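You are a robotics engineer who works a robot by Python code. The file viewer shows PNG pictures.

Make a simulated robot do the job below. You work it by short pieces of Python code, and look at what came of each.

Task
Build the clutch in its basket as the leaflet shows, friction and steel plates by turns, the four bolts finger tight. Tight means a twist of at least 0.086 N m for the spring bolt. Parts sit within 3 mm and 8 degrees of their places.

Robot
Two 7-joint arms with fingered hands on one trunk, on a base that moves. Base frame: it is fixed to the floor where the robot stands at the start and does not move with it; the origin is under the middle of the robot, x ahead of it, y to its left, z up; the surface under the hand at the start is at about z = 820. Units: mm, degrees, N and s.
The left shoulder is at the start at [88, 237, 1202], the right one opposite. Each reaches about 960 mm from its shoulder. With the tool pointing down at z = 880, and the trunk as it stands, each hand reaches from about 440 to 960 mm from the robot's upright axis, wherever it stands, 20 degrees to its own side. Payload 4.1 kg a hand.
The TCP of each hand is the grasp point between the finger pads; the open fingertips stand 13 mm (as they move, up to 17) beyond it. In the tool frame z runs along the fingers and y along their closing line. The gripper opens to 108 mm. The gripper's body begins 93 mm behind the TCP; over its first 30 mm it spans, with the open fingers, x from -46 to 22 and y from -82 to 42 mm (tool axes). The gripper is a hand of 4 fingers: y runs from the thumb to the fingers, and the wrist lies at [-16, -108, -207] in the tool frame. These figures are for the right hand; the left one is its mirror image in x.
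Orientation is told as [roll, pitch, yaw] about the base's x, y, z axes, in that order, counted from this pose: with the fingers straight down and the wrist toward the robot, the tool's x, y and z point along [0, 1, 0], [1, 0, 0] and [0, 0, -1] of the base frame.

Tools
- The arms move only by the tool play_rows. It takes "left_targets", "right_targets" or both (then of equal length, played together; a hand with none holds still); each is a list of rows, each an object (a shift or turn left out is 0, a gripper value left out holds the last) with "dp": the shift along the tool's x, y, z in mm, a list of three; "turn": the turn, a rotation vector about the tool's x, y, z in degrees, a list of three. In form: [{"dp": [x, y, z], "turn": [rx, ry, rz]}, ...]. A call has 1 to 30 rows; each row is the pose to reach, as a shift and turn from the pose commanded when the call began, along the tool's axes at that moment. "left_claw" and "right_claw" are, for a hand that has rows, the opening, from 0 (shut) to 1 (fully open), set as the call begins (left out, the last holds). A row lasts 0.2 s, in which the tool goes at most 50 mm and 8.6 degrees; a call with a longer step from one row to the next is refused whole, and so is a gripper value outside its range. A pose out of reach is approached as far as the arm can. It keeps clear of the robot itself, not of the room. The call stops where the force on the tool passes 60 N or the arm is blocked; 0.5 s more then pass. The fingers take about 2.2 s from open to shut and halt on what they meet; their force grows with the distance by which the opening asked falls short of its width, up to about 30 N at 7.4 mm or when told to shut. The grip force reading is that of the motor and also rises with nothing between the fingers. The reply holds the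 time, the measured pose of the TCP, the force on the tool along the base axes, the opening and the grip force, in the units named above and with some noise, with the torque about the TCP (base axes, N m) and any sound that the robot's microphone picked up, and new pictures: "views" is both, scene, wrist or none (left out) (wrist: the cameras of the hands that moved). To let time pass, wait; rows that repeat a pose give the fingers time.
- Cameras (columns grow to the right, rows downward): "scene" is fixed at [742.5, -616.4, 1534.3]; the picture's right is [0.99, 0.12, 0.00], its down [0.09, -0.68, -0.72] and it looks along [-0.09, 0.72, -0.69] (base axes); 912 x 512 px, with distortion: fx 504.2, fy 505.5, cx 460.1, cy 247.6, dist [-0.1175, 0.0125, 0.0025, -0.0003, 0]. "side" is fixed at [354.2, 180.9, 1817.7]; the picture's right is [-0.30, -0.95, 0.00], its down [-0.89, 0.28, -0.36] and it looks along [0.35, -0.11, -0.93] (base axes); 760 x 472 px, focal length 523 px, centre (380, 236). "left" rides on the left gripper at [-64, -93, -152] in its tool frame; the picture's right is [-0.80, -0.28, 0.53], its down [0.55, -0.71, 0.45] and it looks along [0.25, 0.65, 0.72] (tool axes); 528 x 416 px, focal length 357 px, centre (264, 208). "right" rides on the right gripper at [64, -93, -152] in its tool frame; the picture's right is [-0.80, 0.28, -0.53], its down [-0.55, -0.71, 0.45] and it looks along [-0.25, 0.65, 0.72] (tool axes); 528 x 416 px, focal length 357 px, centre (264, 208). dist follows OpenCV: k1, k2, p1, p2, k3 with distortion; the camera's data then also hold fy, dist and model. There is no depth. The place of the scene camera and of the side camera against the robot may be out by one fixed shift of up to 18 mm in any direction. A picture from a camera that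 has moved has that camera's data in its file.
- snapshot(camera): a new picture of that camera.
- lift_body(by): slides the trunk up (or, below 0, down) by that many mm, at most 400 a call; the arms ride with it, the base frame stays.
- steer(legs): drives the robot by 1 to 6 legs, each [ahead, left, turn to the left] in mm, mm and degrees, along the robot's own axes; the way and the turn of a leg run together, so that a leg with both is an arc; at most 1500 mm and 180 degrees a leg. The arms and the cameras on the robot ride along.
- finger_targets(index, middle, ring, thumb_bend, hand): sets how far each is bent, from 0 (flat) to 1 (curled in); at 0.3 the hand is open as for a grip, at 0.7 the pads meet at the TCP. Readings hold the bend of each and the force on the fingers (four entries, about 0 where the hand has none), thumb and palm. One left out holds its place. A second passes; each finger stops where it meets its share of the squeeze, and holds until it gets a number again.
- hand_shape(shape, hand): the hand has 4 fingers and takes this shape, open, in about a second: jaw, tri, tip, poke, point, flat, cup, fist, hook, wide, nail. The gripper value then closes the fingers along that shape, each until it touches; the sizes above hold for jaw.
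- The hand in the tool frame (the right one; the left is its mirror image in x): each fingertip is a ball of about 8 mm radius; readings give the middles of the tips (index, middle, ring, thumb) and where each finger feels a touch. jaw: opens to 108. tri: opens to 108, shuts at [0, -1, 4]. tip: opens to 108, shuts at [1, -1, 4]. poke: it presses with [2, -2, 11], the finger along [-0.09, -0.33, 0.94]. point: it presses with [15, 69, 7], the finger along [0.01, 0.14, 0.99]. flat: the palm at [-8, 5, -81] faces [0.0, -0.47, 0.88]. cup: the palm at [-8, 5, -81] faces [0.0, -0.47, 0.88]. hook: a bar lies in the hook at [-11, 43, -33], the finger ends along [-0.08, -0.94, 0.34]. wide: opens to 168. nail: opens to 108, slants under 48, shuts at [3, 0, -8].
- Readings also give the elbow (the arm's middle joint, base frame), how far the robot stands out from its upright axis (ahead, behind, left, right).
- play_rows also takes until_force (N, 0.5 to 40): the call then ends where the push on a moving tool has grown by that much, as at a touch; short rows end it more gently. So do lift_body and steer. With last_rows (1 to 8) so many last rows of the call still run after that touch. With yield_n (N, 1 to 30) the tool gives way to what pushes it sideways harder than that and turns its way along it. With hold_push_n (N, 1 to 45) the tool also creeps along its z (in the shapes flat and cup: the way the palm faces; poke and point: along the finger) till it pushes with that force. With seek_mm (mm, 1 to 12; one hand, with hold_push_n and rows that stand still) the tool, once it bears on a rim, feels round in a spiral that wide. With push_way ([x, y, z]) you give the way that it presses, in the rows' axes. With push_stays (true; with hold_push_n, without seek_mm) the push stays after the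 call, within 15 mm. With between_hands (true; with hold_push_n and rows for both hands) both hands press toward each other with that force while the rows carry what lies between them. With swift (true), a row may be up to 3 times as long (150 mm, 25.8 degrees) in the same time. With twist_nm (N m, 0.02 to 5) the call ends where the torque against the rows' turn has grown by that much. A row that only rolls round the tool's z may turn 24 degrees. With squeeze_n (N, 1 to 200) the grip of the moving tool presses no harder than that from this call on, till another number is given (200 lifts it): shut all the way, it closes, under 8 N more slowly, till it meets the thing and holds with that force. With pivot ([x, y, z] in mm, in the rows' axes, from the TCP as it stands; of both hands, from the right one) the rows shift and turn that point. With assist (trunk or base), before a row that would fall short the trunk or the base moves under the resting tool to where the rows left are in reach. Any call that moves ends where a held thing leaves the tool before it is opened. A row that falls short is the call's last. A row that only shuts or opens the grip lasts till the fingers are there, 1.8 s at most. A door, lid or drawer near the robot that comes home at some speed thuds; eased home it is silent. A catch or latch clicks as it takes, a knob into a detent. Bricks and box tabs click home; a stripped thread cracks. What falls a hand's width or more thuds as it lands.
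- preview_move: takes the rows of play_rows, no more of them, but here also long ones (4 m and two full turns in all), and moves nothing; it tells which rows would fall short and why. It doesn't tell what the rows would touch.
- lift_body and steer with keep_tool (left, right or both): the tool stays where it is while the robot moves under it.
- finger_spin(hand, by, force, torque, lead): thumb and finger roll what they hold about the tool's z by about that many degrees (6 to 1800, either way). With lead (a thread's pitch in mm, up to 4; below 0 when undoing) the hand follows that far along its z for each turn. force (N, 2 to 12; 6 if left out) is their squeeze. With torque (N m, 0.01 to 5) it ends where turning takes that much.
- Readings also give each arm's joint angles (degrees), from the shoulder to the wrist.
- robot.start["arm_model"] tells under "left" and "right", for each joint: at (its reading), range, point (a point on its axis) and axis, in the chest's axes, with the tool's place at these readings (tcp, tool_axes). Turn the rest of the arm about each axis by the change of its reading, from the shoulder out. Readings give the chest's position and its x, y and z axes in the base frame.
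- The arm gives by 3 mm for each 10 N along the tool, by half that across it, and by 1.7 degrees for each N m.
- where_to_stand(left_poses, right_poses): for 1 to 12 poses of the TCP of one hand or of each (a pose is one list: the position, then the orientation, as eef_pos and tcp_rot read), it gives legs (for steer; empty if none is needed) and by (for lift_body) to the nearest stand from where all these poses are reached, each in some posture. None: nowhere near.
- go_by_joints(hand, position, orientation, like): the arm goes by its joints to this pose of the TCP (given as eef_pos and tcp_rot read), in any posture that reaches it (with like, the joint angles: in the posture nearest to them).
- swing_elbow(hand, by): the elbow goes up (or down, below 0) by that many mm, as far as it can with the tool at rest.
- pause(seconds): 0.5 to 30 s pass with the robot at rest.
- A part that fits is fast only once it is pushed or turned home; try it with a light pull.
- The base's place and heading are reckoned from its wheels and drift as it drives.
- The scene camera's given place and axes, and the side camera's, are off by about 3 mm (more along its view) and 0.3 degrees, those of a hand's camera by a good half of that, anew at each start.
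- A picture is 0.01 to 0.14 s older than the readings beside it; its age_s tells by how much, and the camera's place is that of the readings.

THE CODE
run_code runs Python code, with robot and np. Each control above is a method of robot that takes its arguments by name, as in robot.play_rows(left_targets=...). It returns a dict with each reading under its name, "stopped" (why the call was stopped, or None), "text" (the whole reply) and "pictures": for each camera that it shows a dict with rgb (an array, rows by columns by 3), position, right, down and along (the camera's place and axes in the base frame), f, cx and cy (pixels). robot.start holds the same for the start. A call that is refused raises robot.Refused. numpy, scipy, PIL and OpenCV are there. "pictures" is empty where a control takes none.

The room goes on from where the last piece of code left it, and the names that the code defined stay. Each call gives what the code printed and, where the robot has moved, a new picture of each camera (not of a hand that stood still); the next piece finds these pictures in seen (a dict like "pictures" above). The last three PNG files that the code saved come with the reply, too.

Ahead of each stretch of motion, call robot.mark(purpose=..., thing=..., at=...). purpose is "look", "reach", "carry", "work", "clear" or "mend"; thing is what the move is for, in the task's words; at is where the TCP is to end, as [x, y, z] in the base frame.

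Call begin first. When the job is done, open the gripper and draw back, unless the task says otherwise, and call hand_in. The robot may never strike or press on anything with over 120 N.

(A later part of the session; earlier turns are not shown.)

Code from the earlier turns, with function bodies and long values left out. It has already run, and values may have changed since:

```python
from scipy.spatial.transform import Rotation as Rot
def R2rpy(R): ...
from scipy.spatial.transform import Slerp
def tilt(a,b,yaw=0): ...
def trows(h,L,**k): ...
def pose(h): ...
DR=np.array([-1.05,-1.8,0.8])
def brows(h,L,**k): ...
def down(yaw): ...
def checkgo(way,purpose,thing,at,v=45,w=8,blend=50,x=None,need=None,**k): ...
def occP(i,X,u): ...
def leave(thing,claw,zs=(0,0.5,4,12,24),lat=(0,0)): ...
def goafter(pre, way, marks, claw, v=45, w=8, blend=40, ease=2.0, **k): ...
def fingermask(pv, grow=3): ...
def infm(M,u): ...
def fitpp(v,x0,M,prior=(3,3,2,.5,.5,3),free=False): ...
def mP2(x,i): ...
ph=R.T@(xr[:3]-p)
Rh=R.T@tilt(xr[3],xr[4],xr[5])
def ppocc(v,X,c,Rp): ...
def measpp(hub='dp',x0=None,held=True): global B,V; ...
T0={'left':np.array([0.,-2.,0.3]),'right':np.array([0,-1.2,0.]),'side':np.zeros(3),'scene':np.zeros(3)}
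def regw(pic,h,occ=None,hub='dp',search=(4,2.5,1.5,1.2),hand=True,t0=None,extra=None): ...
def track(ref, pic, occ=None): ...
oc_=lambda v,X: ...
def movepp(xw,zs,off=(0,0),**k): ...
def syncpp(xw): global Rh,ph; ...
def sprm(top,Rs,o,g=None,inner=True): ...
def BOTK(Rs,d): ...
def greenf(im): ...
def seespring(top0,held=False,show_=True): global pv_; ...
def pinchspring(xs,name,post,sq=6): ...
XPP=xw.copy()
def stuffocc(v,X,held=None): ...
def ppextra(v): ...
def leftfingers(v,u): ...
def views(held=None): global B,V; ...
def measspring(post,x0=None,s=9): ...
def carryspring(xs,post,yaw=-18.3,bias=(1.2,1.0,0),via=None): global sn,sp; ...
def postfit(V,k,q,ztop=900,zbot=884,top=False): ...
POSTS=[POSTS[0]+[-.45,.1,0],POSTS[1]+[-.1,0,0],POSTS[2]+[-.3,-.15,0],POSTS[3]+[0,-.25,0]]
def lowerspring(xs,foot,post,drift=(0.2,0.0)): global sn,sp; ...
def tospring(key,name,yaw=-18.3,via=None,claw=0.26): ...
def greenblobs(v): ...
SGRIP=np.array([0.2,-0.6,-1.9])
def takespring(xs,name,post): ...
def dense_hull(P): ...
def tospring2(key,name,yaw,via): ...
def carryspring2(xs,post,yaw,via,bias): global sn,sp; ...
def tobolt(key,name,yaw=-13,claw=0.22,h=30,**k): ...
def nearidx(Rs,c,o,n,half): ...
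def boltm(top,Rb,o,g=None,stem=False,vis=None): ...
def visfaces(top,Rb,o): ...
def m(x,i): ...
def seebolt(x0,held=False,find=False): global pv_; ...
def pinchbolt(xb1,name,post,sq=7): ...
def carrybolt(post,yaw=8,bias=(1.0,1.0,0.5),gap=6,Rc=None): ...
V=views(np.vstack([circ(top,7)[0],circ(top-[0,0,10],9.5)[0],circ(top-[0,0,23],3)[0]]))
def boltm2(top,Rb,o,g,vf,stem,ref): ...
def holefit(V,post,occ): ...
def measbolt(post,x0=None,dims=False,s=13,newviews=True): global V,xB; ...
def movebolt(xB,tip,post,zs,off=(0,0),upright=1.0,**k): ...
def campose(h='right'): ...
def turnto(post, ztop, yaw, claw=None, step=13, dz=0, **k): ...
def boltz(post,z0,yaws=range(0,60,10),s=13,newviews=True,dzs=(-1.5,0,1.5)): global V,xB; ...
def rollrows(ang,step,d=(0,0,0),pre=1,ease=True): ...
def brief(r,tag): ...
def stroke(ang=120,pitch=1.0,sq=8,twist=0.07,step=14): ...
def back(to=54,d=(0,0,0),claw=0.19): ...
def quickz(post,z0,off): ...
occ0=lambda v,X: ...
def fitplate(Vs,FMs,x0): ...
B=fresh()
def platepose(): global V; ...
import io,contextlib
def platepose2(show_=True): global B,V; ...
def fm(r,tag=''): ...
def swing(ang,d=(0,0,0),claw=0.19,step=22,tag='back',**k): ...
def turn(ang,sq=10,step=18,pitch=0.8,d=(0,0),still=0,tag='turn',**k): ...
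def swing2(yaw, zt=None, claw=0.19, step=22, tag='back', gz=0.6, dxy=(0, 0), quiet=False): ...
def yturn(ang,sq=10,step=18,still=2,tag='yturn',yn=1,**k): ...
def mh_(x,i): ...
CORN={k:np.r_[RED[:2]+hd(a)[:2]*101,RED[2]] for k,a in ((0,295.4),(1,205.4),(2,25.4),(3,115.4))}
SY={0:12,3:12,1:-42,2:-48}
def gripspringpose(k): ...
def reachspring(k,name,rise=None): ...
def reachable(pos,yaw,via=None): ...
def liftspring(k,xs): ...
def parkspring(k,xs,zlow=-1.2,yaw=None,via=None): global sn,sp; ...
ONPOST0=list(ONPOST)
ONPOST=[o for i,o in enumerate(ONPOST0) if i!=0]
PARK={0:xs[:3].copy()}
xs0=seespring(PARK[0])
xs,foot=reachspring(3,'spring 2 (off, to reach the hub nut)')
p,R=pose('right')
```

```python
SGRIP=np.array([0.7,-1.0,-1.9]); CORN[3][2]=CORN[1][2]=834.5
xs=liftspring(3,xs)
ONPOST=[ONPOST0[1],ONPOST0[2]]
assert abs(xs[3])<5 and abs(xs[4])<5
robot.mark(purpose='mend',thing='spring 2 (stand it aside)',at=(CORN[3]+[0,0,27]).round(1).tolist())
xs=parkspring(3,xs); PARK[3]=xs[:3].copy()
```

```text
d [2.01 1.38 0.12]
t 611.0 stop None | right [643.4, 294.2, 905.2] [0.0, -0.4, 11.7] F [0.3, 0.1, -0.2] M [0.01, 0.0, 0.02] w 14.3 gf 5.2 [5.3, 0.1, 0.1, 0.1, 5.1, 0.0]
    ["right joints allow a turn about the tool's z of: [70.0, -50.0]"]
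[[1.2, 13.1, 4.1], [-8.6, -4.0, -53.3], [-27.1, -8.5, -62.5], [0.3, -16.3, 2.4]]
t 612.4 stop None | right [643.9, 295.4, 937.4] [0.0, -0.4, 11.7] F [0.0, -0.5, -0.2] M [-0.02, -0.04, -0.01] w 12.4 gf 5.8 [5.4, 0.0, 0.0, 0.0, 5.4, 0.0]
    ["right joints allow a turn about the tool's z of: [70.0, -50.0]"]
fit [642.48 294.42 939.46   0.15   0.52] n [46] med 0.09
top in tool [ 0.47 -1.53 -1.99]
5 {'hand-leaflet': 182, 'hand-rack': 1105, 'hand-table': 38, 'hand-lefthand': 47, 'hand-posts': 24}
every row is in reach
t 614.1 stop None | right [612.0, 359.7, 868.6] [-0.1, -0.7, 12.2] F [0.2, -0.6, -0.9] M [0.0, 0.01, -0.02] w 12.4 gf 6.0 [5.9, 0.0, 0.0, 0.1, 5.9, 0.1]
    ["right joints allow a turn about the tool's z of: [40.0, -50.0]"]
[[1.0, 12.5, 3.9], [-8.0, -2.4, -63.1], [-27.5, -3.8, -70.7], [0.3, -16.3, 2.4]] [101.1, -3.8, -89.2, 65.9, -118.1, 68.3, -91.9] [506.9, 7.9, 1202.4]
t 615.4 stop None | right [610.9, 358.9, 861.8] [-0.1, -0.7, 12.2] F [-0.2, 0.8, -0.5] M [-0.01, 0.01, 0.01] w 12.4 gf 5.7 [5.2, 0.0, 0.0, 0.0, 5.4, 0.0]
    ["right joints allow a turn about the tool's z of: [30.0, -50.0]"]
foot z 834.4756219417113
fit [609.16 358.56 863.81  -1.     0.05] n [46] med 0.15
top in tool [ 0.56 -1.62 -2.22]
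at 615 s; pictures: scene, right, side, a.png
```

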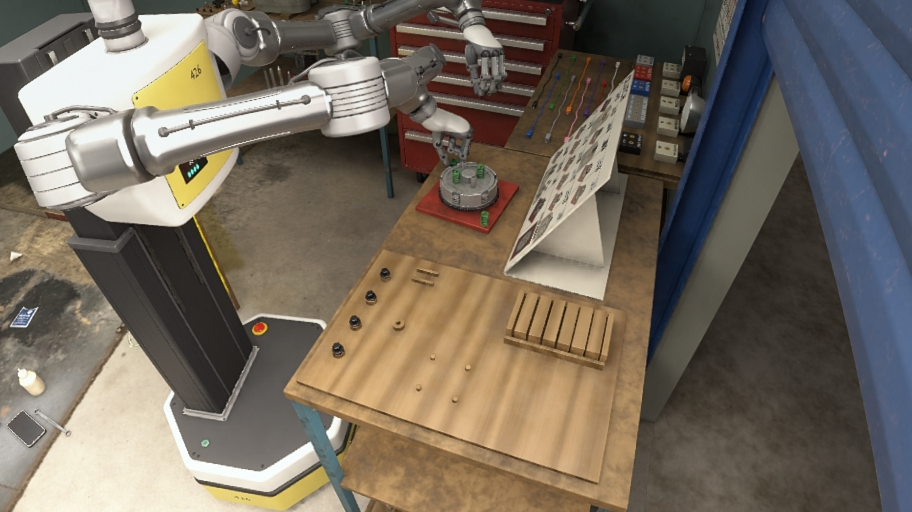

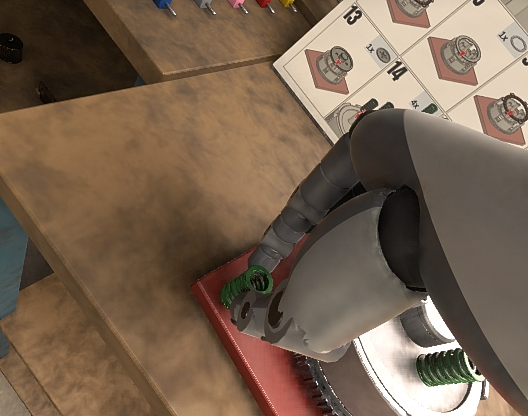

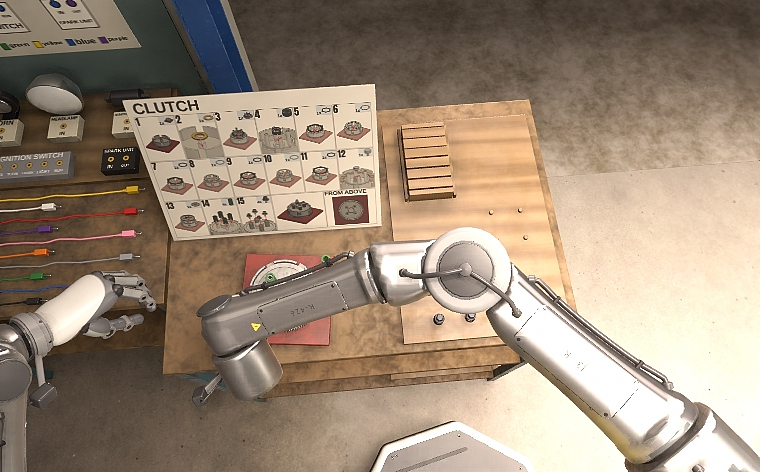

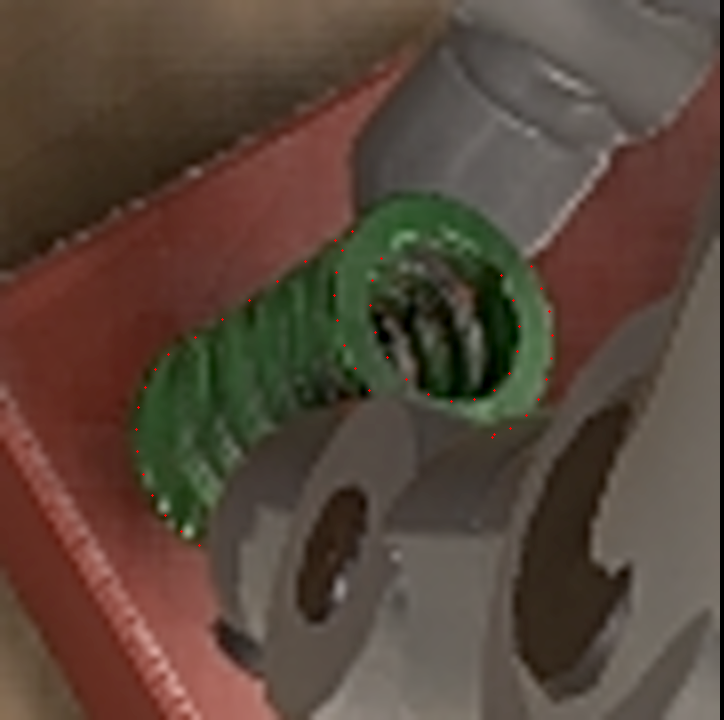

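```python
r=brows('right',[[0,0,-1],[0,0,-2]],until_force=1.8)
r=leave('spring 2',0.24,zs=(0,0.5,5,14))
xs0=seespring(PARK[3]-[0,0,1]); PARK[3]=xs0[:3].copy()
xs,foot=reachspring(2,'spring 3 (off, to reach the hub nut)')
p,R=pose('right'); print('top in tool',R.T@(xs[:3]-(p-DR+V[1]['regx'])))
```

```text
t 616.3 stop None | right [611.6, 359.3, 860.4] [-0.1, -0.7, 12.2] F [-1.0, 0.4, 2.2] M [0.02, 0.02, 0.02] w 12.5 gf 5.7 [5.5, 0.0, 0.0, 0.1, 5.7, 0.1]
    ["right joints allow a turn about the tool's z of: [30.0, -50.0]"]
t 618.3 stop None | right [610.2, 358.9, 872.4] [-0.1, -0.7, 12.2] F [0.3, 0.3, -0.3] M [0.03, -0.01, 0.0] w 26.1 gf 0.0 [0.1, 0.1, 0.1, 0.0, 0.1, 0.0]
    ["right joints allow a turn about the tool's z of: [40.0, -50.0]"]
fit [608.53 359.56 862.92  -0.    -0.  ] n [73] med 0.16
top in tool [ 1.13 -1.32  9.1 ]
10 {'hand-leaflet': 127, 'hand-rack': 1120, 'hand-table': 58, 'hand-lefthand': 51, 'hand-posts': 9}
every row is in reach
t 621.2 stop None | right [682.5, 279.3, 906.7] [-0.2, 0.1, -42.1] F [-0.2, 1.3, -0.3] M [-0.01, 0.03, -0.02] w 26.1 gf 0.0 [0.1, 0.0, 0.0, 0.0, 0.0, 0.0]
    ["right joints allow a turn about the tool's z of: [20.0, -100.0]"]
[[0.3, 21.1, 3.9], [-8.6, -3.7, -51.2], [-27.2, -8.2, -59.8], [-1.4, -22.0, 3.5]] [101.7, -7.0, -86.3, 44.4, -109.9, 95.0, -67.1] [494.5, 28.8, 1197.0]
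reg [[-0.2, -3.3, 0.5], [-1.2, -2.9, -0.2]] [234, 220]
fit [679.76 281.43 906.25  -0.54  -0.37] n [36, 69] med 0.19
top [ -0.55  -0.34 906.25] foot [ -0.36  -0.61 877.95]
top in tool [ 0.82966752 -4.00497749 -0.71589492]
at 621 s; pictures: scene, right, side, a.png
```

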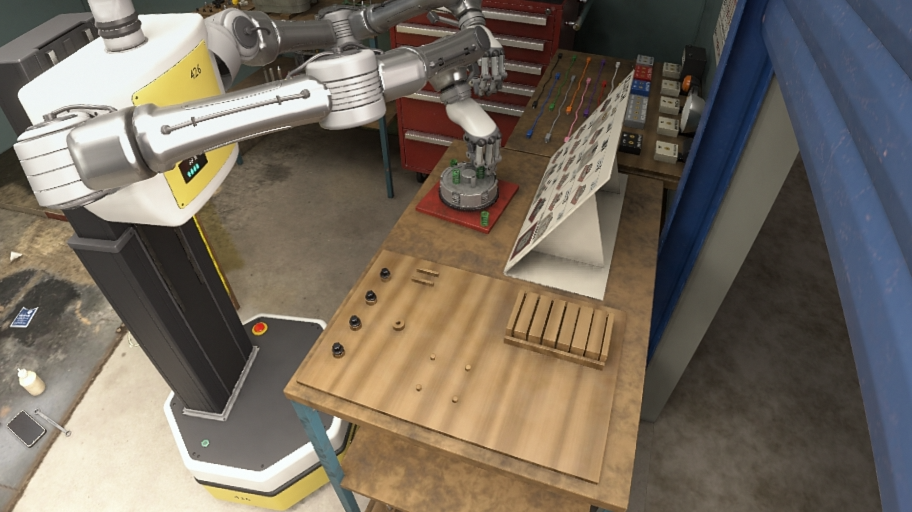

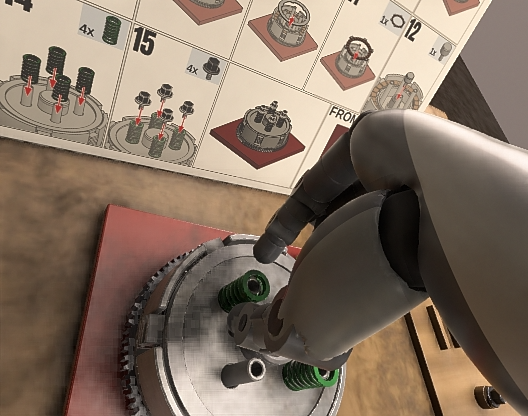

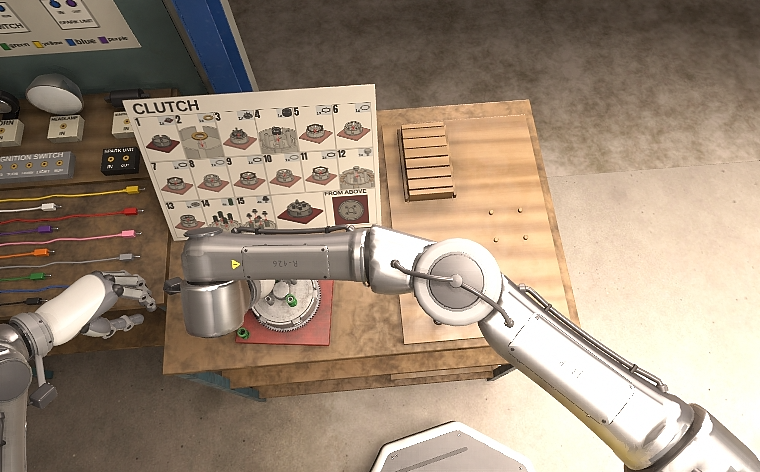

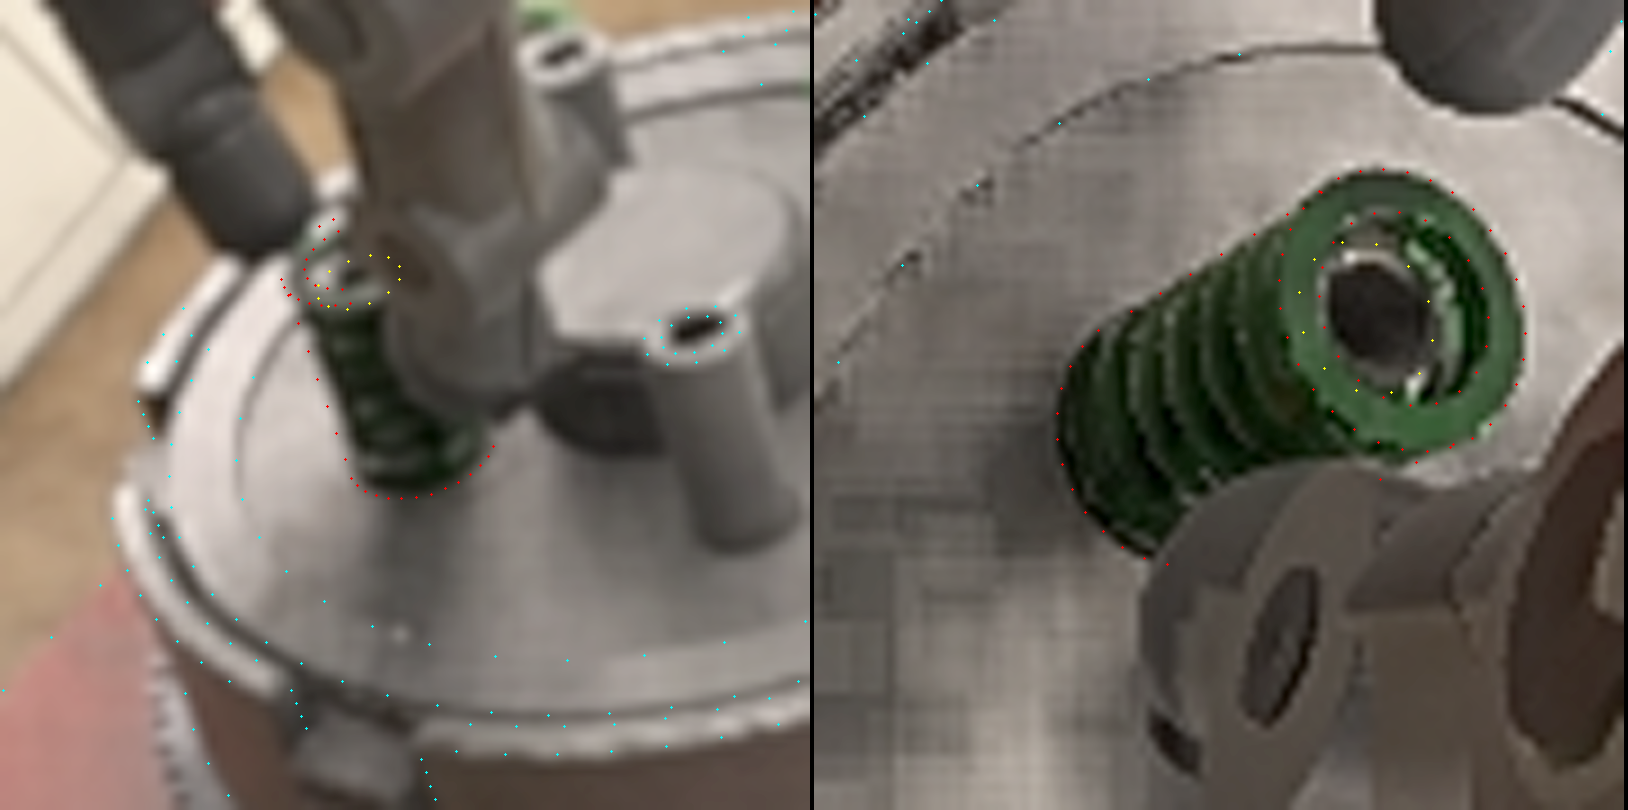

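```python
xs=liftspring(2,xs)
ONPOST=[ONPOST0[1]]
assert abs(xs[3])<5 and abs(xs[4])<5
robot.mark(purpose='mend',thing='spring 3 (stand it aside)',at=(CORN[2]+[0,0,27]).round(1).tolist())
CORN[2][2]=823.
xs=parkspring(2,xs,zlow=-7,yaw=-30,via=(668,215)); PARK[2]=xs[:3].copy()
```

```text
d [ 0.44 -2.92  1.18]
t 622.2 stop None | right [680.0, 281.9, 905.5] [-0.1, 0.0, -42.1] F [1.1, -0.5, -0.9] M [0.01, 0.02, 0.01] w 14.3 gf 5.9 [4.2, 0.1, 0.0, 0.0, 3.3, 0.1]
    ["right joints allow a turn about the tool's z of: [20.0, -100.0]"]
[[1.3, 12.7, 3.9], [-8.7, -4.5, -52.6], [-26.7, -8.1, -60.8], [-0.2, -16.0, 3.7]]
t 623.6 stop None | right [680.5, 281.4, 937.4] [-0.1, 0.0, -42.1] F [0.3, -0.1, -0.8] M [0.02, -0.02, -0.01] w 12.6 gf 5.9 [5.1, 0.1, 0.0, 0.0, 5.0, 0.0]
    ["right joints allow a turn about the tool's z of: [20.0, -100.0]"]
fit [679.19 281.59 939.13   0.94   0.71] n [44] med 0.11
top in tool [ 0.26 -0.87 -1.73]
7 {'hand-leaflet': 128, 'hand-rack': 1049, 'hand-table': 27, 'hand-lefthand': 94, 'hand-posts': 24}
every row is in reach
t 625.7 stop None | right [614.6, 134.5, 859.6] [-0.5, -1.3, -29.7] F [-0.2, -0.4, -0.8] M [0.02, 0.04, 0.0] w 12.5 gf 5.9 [5.0, 0.0, 0.0, 0.1, 4.9, 0.0]
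    ["right joints allow a turn about the tool's z of: [250.0, -90.0]"]
[[1.3, 12.7, 3.9], [-9.5, -2.9, -63.1], [-27.2, -5.1, -71.6], [0.2, -14.6, 2.5]] [95.2, 15.8, -92.6, 92.1, -117.1, 93.1, -52.0] [550.0, -122.8, 1206.1]
t 627.8 stop stopped in row 8 (right hand): the force on the tool changed by as much as was asked; the commanded pose now lies on the row's line, as far along as the tool got | right [615.0, 134.9, 846.9] [-0.5, -1.2, -29.7] F [-0.5, 0.3, 1.2] M [0.0, -0.02, -0.01] w 12.5 gf 6.3 [5.4, 0.1, 0.0, 0.1, 5.3, 0.0]
    ["right joints allow a turn about the tool's z of: [250.0, -90.0]", "stopped in row 8 (right hand): the force on the tool changed by as much as was asked; the commanded pose now lies on the row's line, as far along as the tool got"]
foot z 819.1711937461296
fit [613.98 135.26 848.22   0.21  -0.17] n [46] med 0.14
top in tool [ 0.16 -0.72 -1.67]
at 628 s; pictures: scene, right, side, a.png
```

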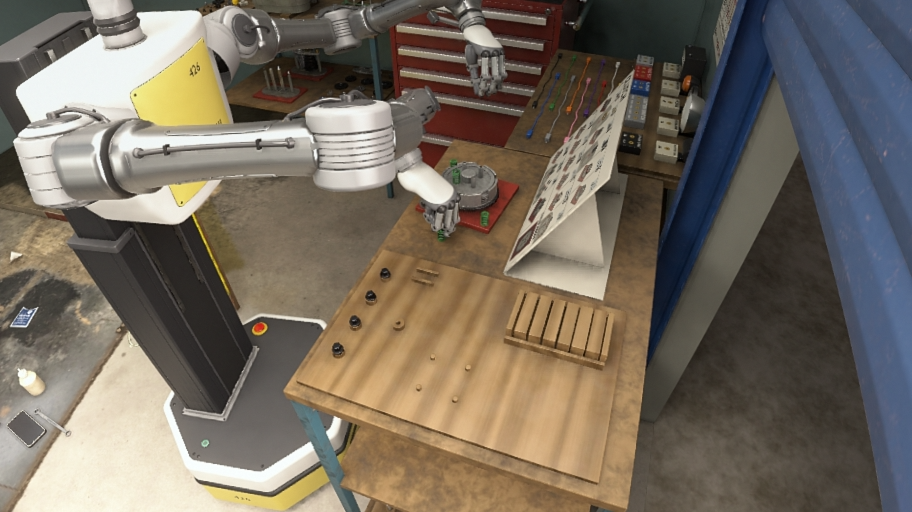

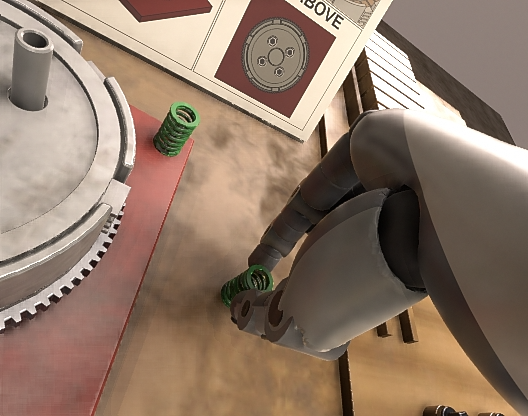

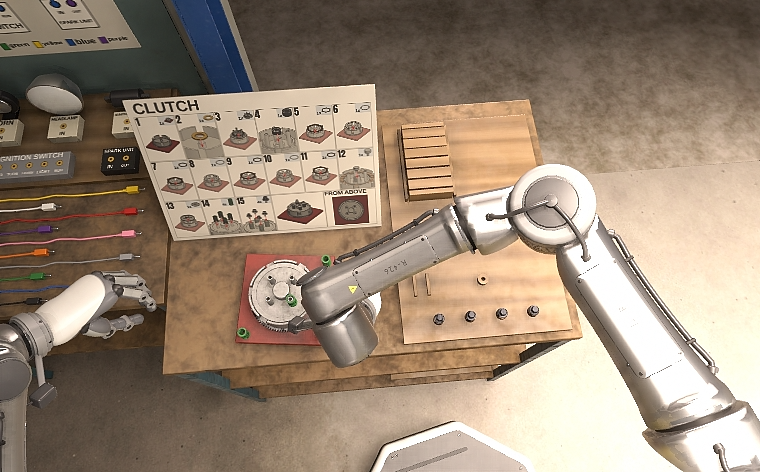

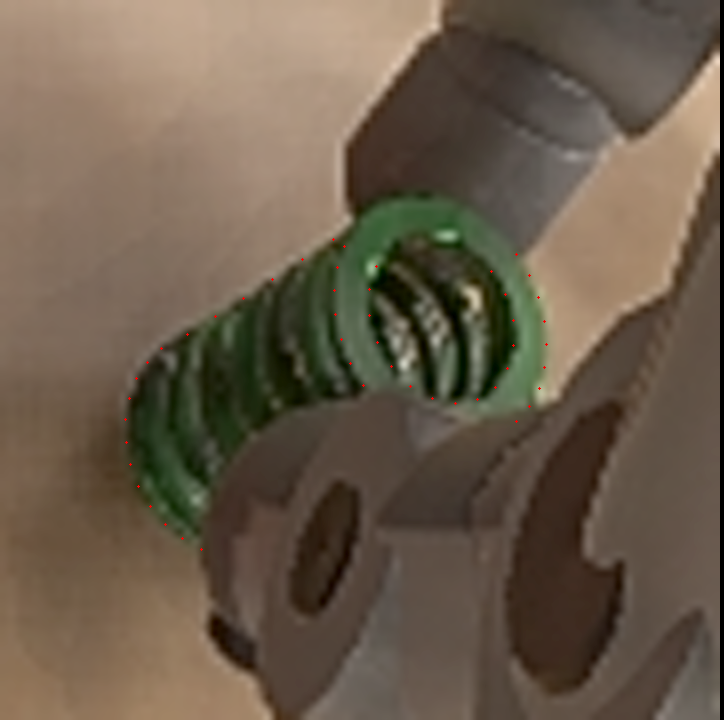

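```python
r=leave('spring 3',0.24,zs=(0,0.5,5,14))
xs0=seespring(PARK[2]-[0,0,0.4]); PARK[2]=xs0[:3].copy()
xs,foot=reachspring(1,'spring 4 (off, to reach the hub nut)')
p,R=pose('right'); print('top in tool',R.T@(xs[:3]-(p-DR+V[1]['regx'])))
```

```text
t 630.1 stop None | right [614.2, 135.3, 860.8] [-0.4, -1.3, -29.8] F [-0.6, 0.3, 0.1] M [0.01, 0.01, -0.02] w 24.3 gf 0.1 [0.0, 0.0, 0.0, 0.1, 0.1, 0.1]
    ["right joints allow a turn about the tool's z of: [250.0, -90.0]"]
fit [613.72 136.08 849.08  -0.     0.  ] n [72] med 0.13
top in tool [ 1.08 -1.48 11.34]
7 {'hand-leaflet': 138, 'hand-rack': 1064, 'hand-table': 44, 'hand-lefthand': 86, 'hand-posts': 9}
every row is in reach
t 631.8 stop None | right [629.5, 254.5, 906.4] [-0.2, -0.1, -42.0] F [-0.3, -0.1, -0.2] M [0.01, 0.01, -0.03] w 24.3 gf 0.1 [0.0, 0.1, 0.0, 0.2, 0.0, 0.1]
    ["right joints allow a turn about the tool's z of: [50.0, -110.0]"]
[[-0.7, 20.4, 4.7], [-9.8, -4.0, -51.5], [-27.5, -8.5, -59.7], [-1.0, -21.8, 3.9]] [101.1, -1.4, -86.9, 62.4, -108.5, 98.6, -55.2] [512.0, -5.2, 1212.0]
reg [[0.5, -4.2, -0.6], [-0.3, -1.4, -0.9]] [274, 300]
fit [630.02 255.95 905.92  -0.14  -0.07] n [44, 69] med 0.19
top [ -0.27  -0.73 905.92] foot [ -0.23  -0.8  877.62]
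top in tool [ 1.14290114 -1.12374335 -1.58295441]
at 632 s; pictures: scene, right, side, a.png
```

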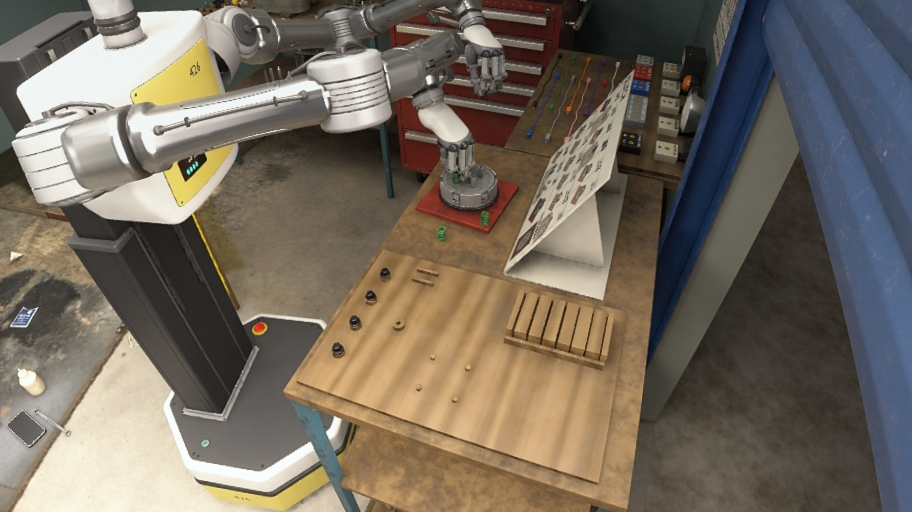

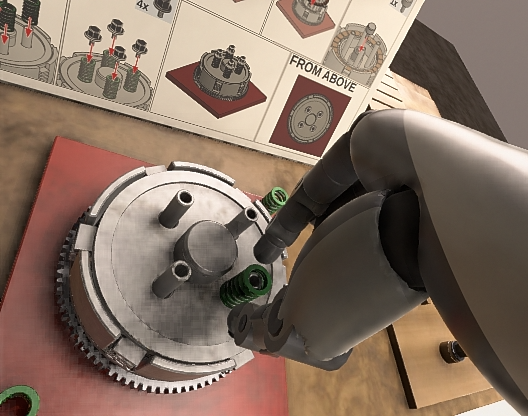

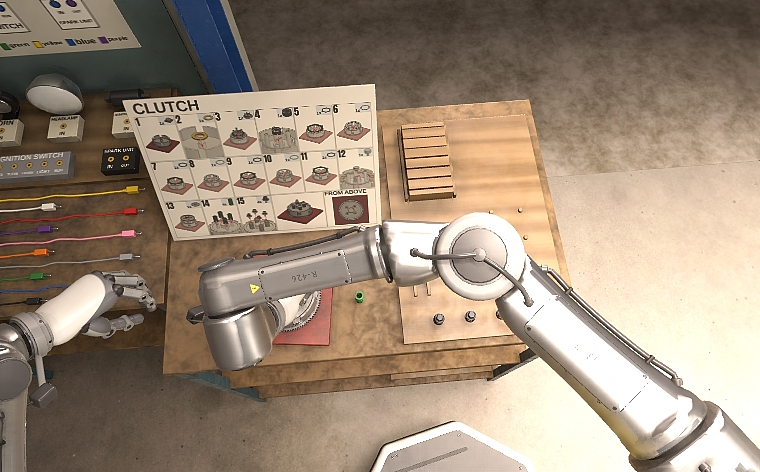

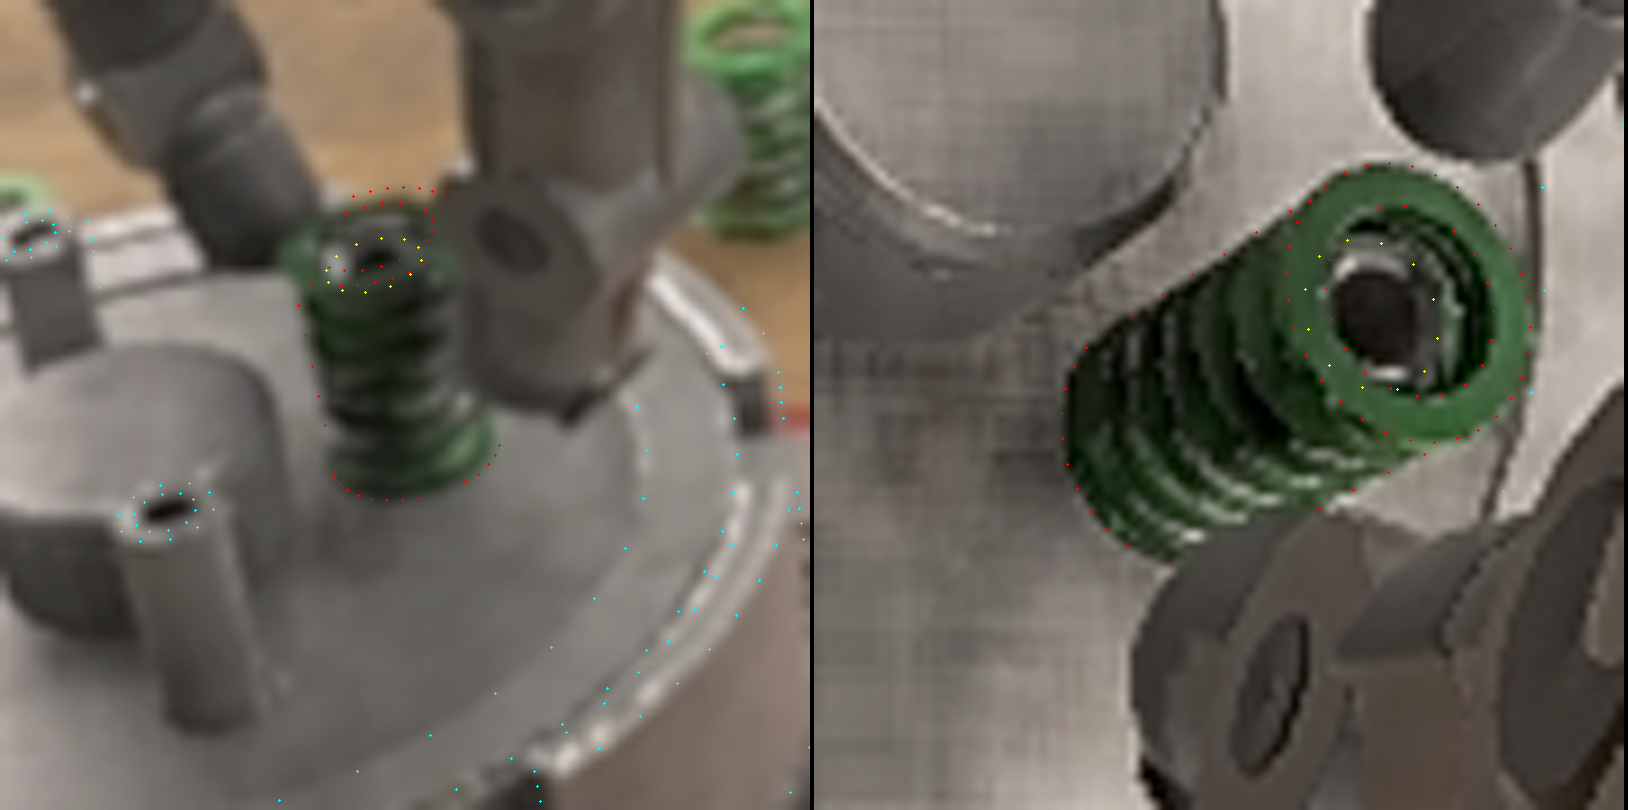

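```python
xs=liftspring(1,xs)
ONPOST=[]
assert abs(xs[3])<5 and abs(xs[4])<5
CORN[1][2]=833.6
robot.mark(purpose='mend',thing='spring 4 (stand it aside)',at=(CORN[1]+[0,0,27]).round(1).tolist())
xs=parkspring(1,xs,zlow=-3); PARK[1]=xs[:3].copy()
```

```text
d [ 0.8  -0.27  0.32]
t 633.5 stop None | right [629.9, 254.6, 906.4] [0.1, -0.1, -42.1] F [-0.2, 0.3, 0.8] M [0.03, -0.04, -0.02] w 11.8 gf 6.3 [5.5, 0.0, 0.0, 0.0, 5.7, 0.1]
    ["right joints allow a turn about the tool's z of: [50.0, -110.0]"]
[[0.1, 12.8, 3.8], [-10.3, -2.5, -59.5], [-26.9, -6.8, -68.0], [-0.4, -14.5, 2.8]]
t 635.0 stop None | right [629.9, 254.9, 937.4] [0.1, -0.1, -42.1] F [-0.9, 0.0, -0.3] M [-0.01, 0.01, -0.04] w 12.2 gf 6.5 [5.4, 0.0, 0.0, 0.0, 5.4, 0.1]
    ["right joints allow a turn about the tool's z of: [50.0, -110.0]"]
fit [630.74 256.83 938.59   0.66   1.09] n [43] med 0.15
top in tool [ 1.48 -0.83 -1.45]
5 {'hand-leaflet': 191, 'hand-rack': 1047, 'hand-table': 38, 'hand-lefthand': 114, 'hand-posts': 24}
every row is in reach
t 636.7 stop None | right [564.9, 221.9, 868.2] [0.2, -1.3, -41.9] F [-0.5, -0.1, 1.1] M [-0.01, -0.03, -0.03] w 12.3 gf 5.9 [5.2, 0.0, 0.0, 0.0, 5.3, 0.1]
    ["right joints allow a turn about the tool's z of: [230.0, -110.0]"]
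[[0.1, 12.8, 3.8], [-9.5, -2.4, -63.5], [-27.0, -4.4, -71.3], [-0.4, -14.5, 2.8]] [102.7, 0.0, -94.7, 78.1, -103.5, 96.1, -39.6] [513.9, -9.0, 1223.6]
t 638.4 stop stopped in row 5 (right hand): the force on the tool changed by as much as was asked; the commanded pose now lies on the row's line, as far along as the tool got | right [562.4, 221.4, 860.0] [0.2, -1.3, -41.8] F [-0.4, 0.1, 0.3] M [-0.02, 0.02, -0.02] w 13.4 gf 5.6 [5.4, 0.0, 0.0, 0.0, 5.0, 0.0]
    ["right joints allow a turn about the tool's z of: [230.0, -110.0]", "stopped in row 5 (right hand): the force on the tool changed by as much as was asked; the commanded pose now lies on the row's line, as far along as the tool got"]
foot z 832.5593752099496
fit [563.14 223.61 862.63  -0.32   1.  ] n [46] med 0.17
top in tool [ 1.89 -1.3  -2.43]
at 638 s; pictures: scene, right, side, a.png
```

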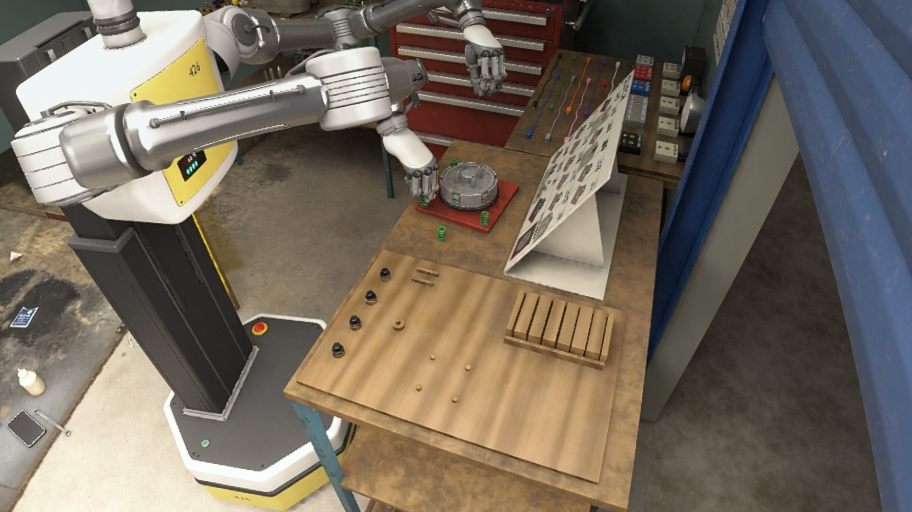

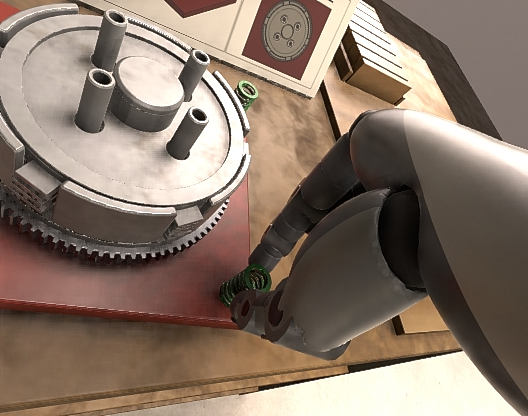

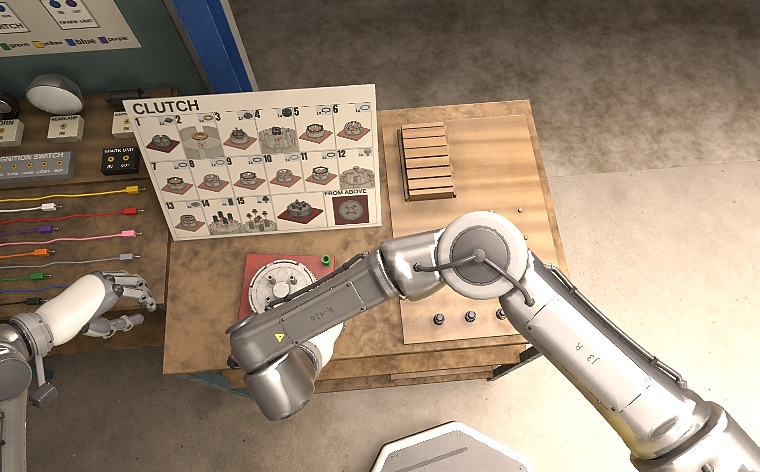

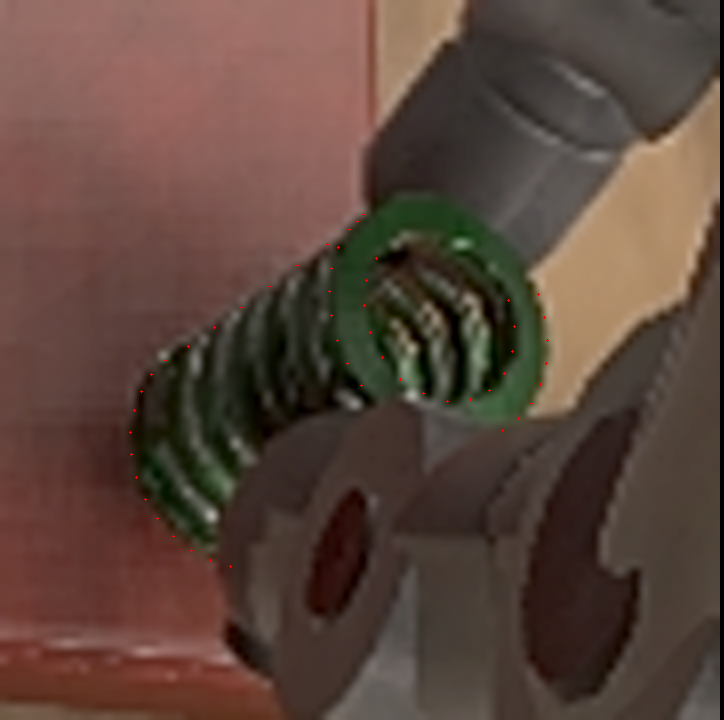

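```python
print(ph,R2rpy(Rh) if False else Rh.round(3))
r=leave('spring 4',0.26,zs=(0,0.5,5,14))
xs0=seespring(PARK[1]); PARK[1]=xs0[:3].copy()
Rg=down(-18.4); pg=np.r_[XPP[:2],XPP[2]+17]+DR-Rg@[0.5,-1.0,0]; p,R=pose('right'); sl=Slerp([0,1],Rot.from_matrix([R,Rg])); d=(pg-p)*[1,1,0]; d/=np.linalg.norm(d)
way=[(np.r_[(p+d*15)[:2],930],sl(.2).as_matrix()),(pg-d*10+[0,0,46],Rg),(pg+[0,0,28],Rg),(pg+[0,0,12],Rg)]
r=checkgo(way,'mend','pressure plate (off, to reach the hub nut)',pg,blend=[30,15,5],claw=0.40,ease=2.5)
xp=platepose2() if False else None
V=views(); FM=fingermask(B['right'],1)
with contextlib.redirect_stdout(io.StringIO()): xp,mm=fitplate(V,[None,FM],XPP)
p,R=pose('right'); print(xp-XPP[:5],'knob in tool',R.T@(xp[:3]+[0,0,17]-(p-DR+V[1]['regx'])))
```

```text
[-2.96218886  0.9349808  19.45508376] [[-0.008  1.    -0.009]
 [ 1.     0.008  0.01 ]
 [ 0.01  -0.009 -1.   ]]
t 640.6 stop None | right [562.8, 222.0, 876.6] [0.3, -1.3, -41.8] F [0.4, 0.2, 0.2] M [0.03, 0.02, -0.01] w 27.0 gf 0.1 [0.0, 0.1, 0.0, 0.0, 0.1, 0.1]
    ["right joints allow a turn about the tool's z of: [230.0, -110.0]"]
fit [564.05 223.62 862.81   0.01  -0.  ] n [68] med 0.14
top in tool [ 2.1   0.04 12.97]
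7 {'hand-leaflet': 143, 'hand-rack': 1067, 'hand-table': 60, 'hand-lefthand': 96, 'hand-posts': 14}
every row is in reach
t 642.5 stop None | right [655.0, 267.2, 905.3] [0.0, 0.2, -18.2] F [0.0, 0.9, -0.2] M [-0.01, -0.01, -0.03] w 39.5 gf 0.0 [0.0, 0.1, 0.0, 0.0, 0.0, 0.0]
    ["right joints allow a turn about the tool's z of: [50.0, -80.0]"]
[[-0.5, 28.6, 5.3], [-9.2, -4.3, -50.7], [-26.9, -8.3, -59.9], [-2.2, -29.9, 3.7]] [104.6, 2.7, -93.0, 67.6, -108.8, 81.3, -71.8] [517.7, -25.1, 1241.6]
reg [[0.1, -3.9, -0.3], [-0.6, -2.1, -1.4]] [227, 242]
[-0.00324045  0.04581366  0.19624265  0.1304791  -0.02312023] knob in tool [ 1.65256112 -0.78213824 11.53846075]
at 642 s; pictures: scene, right, side, a.png
```

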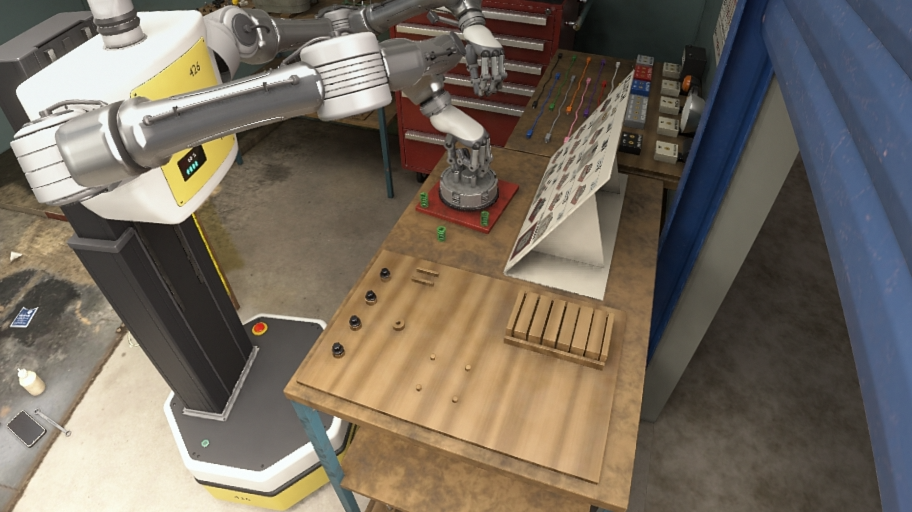

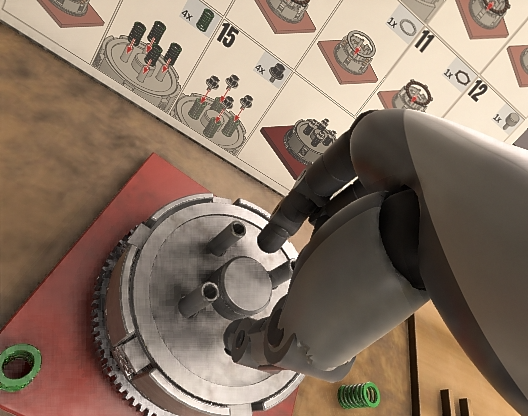

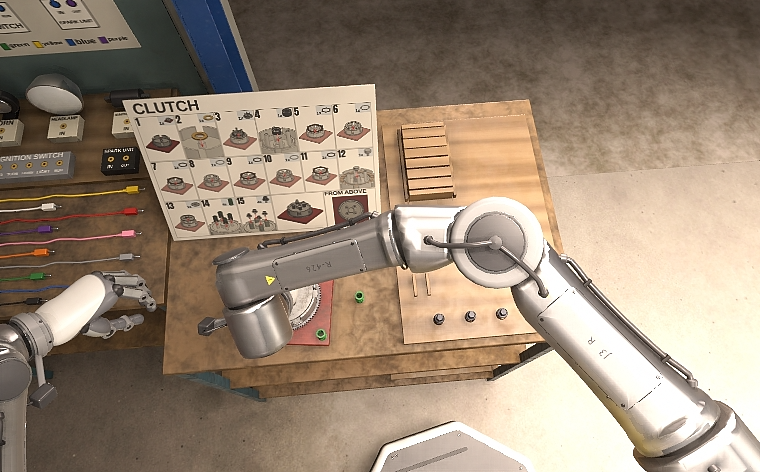

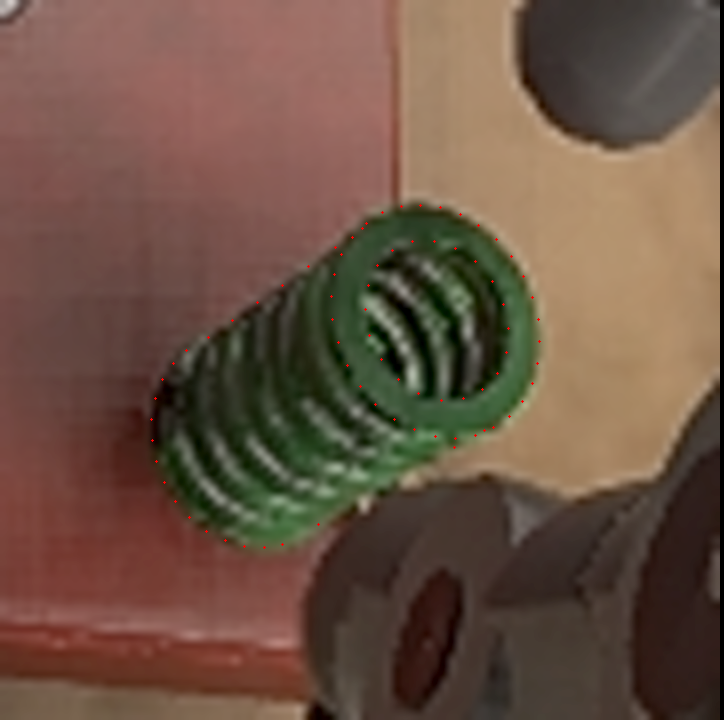

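```python
p,R=pose('right'); k=R.T@(xp[:3]+[0,0,17]-(p-DR+V[1]['regx'])); d=k-[-0.5,-0.6,0.8]
r=trows('right',[d*[.7,.7,.4],d*[1,1,.8],d],until_force=4)
V=views(); p,R=pose('right'); k=R.T@(xp[:3]+[0,0,17]-(p-DR+V[1]['regx'])); print('knob',k.round(2)); d=np.clip(k-[-0.5,-0.6,0.8],-1.5,1.5)
r=trows('right',[d,d,d,d],claw=0.2,squeeze_n=16); print(r['right_fingertips'],r['right_touch'])
assert 25<r['right_grip_width']<35 and np.linalg.norm(r['right_contact_force'])<5
r=brows('right',[[0,0,z_] for z_ in (2,5,9,14,19,24,29,34,39)],until_force=5)
p,R=pose('right'); x=measpp(hub='p',x0=np.r_[p-DR+T0['right']+R@[-0.5,-0.6,17.8],0,0,XPP[5]]); syncpp(x); print(ph)
```

```text
t 643.4 stop None | right [656.1, 268.6, 891.9] [0.0, 0.2, -18.2] F [0.6, -0.3, 0.4] M [0.01, 0.03, 0.01] w 39.5 gf 0.0 [0.0, 0.0, 0.0, 0.0, 0.0, 0.0]
    ["right joints allow a turn about the tool's z of: [50.0, -80.0]"]
reg [[0.4, -4.2, -0.4], [-1.8, -2.4, -0.8]] [192, 238]
knob [ 0.71 -0.9  -0.82]
t 644.7 stop None | right [657.0, 269.6, 893.0] [0.0, 0.2, -18.2] F [-0.2, 0.4, 0.6] M [-0.01, -0.01, 0.02] w 28.1 gf 15.9 [13.1, 0.0, 0.0, 0.0, 13.7, 0.1]
    ["right joints allow a turn about the tool's z of: [50.0, -80.0]"]
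[[0.8, 20.2, 3.9], [-9.2, -3.8, -54.9], [-27.1, -7.4, -63.1], [-1.4, -20.8, 2.4]] [[-0.2, 15.7, 3.7], None, None, [0.7, -15.7, 3.7]]
t 647.0 stop None | right [655.4, 269.3, 933.6] [0.0, 0.2, -18.2] F [-0.5, -1.3, -1.9] M [-0.02, 0.0, -0.03] w 27.9 gf 16.1 [14.5, 0.0, 0.0, 0.1, 14.4, 0.0]
    ["right joints allow a turn about the tool's z of: [50.0, -80.0]"]
reg [[-0.2, -2.9, 1.0], [-1.2, -1.8, -0.9]] [117, 96]
fit [655.56 269.65 913.44   0.12   0.36 -19.53] n [98, 109] med 0.22
off [  0.07   0.35 913.44] tilt [0.12 0.36] yaw err -1.21
[-1.85310446 -0.47347501 18.98075867]
at 647 s; pictures: scene, right, side, a.png
```

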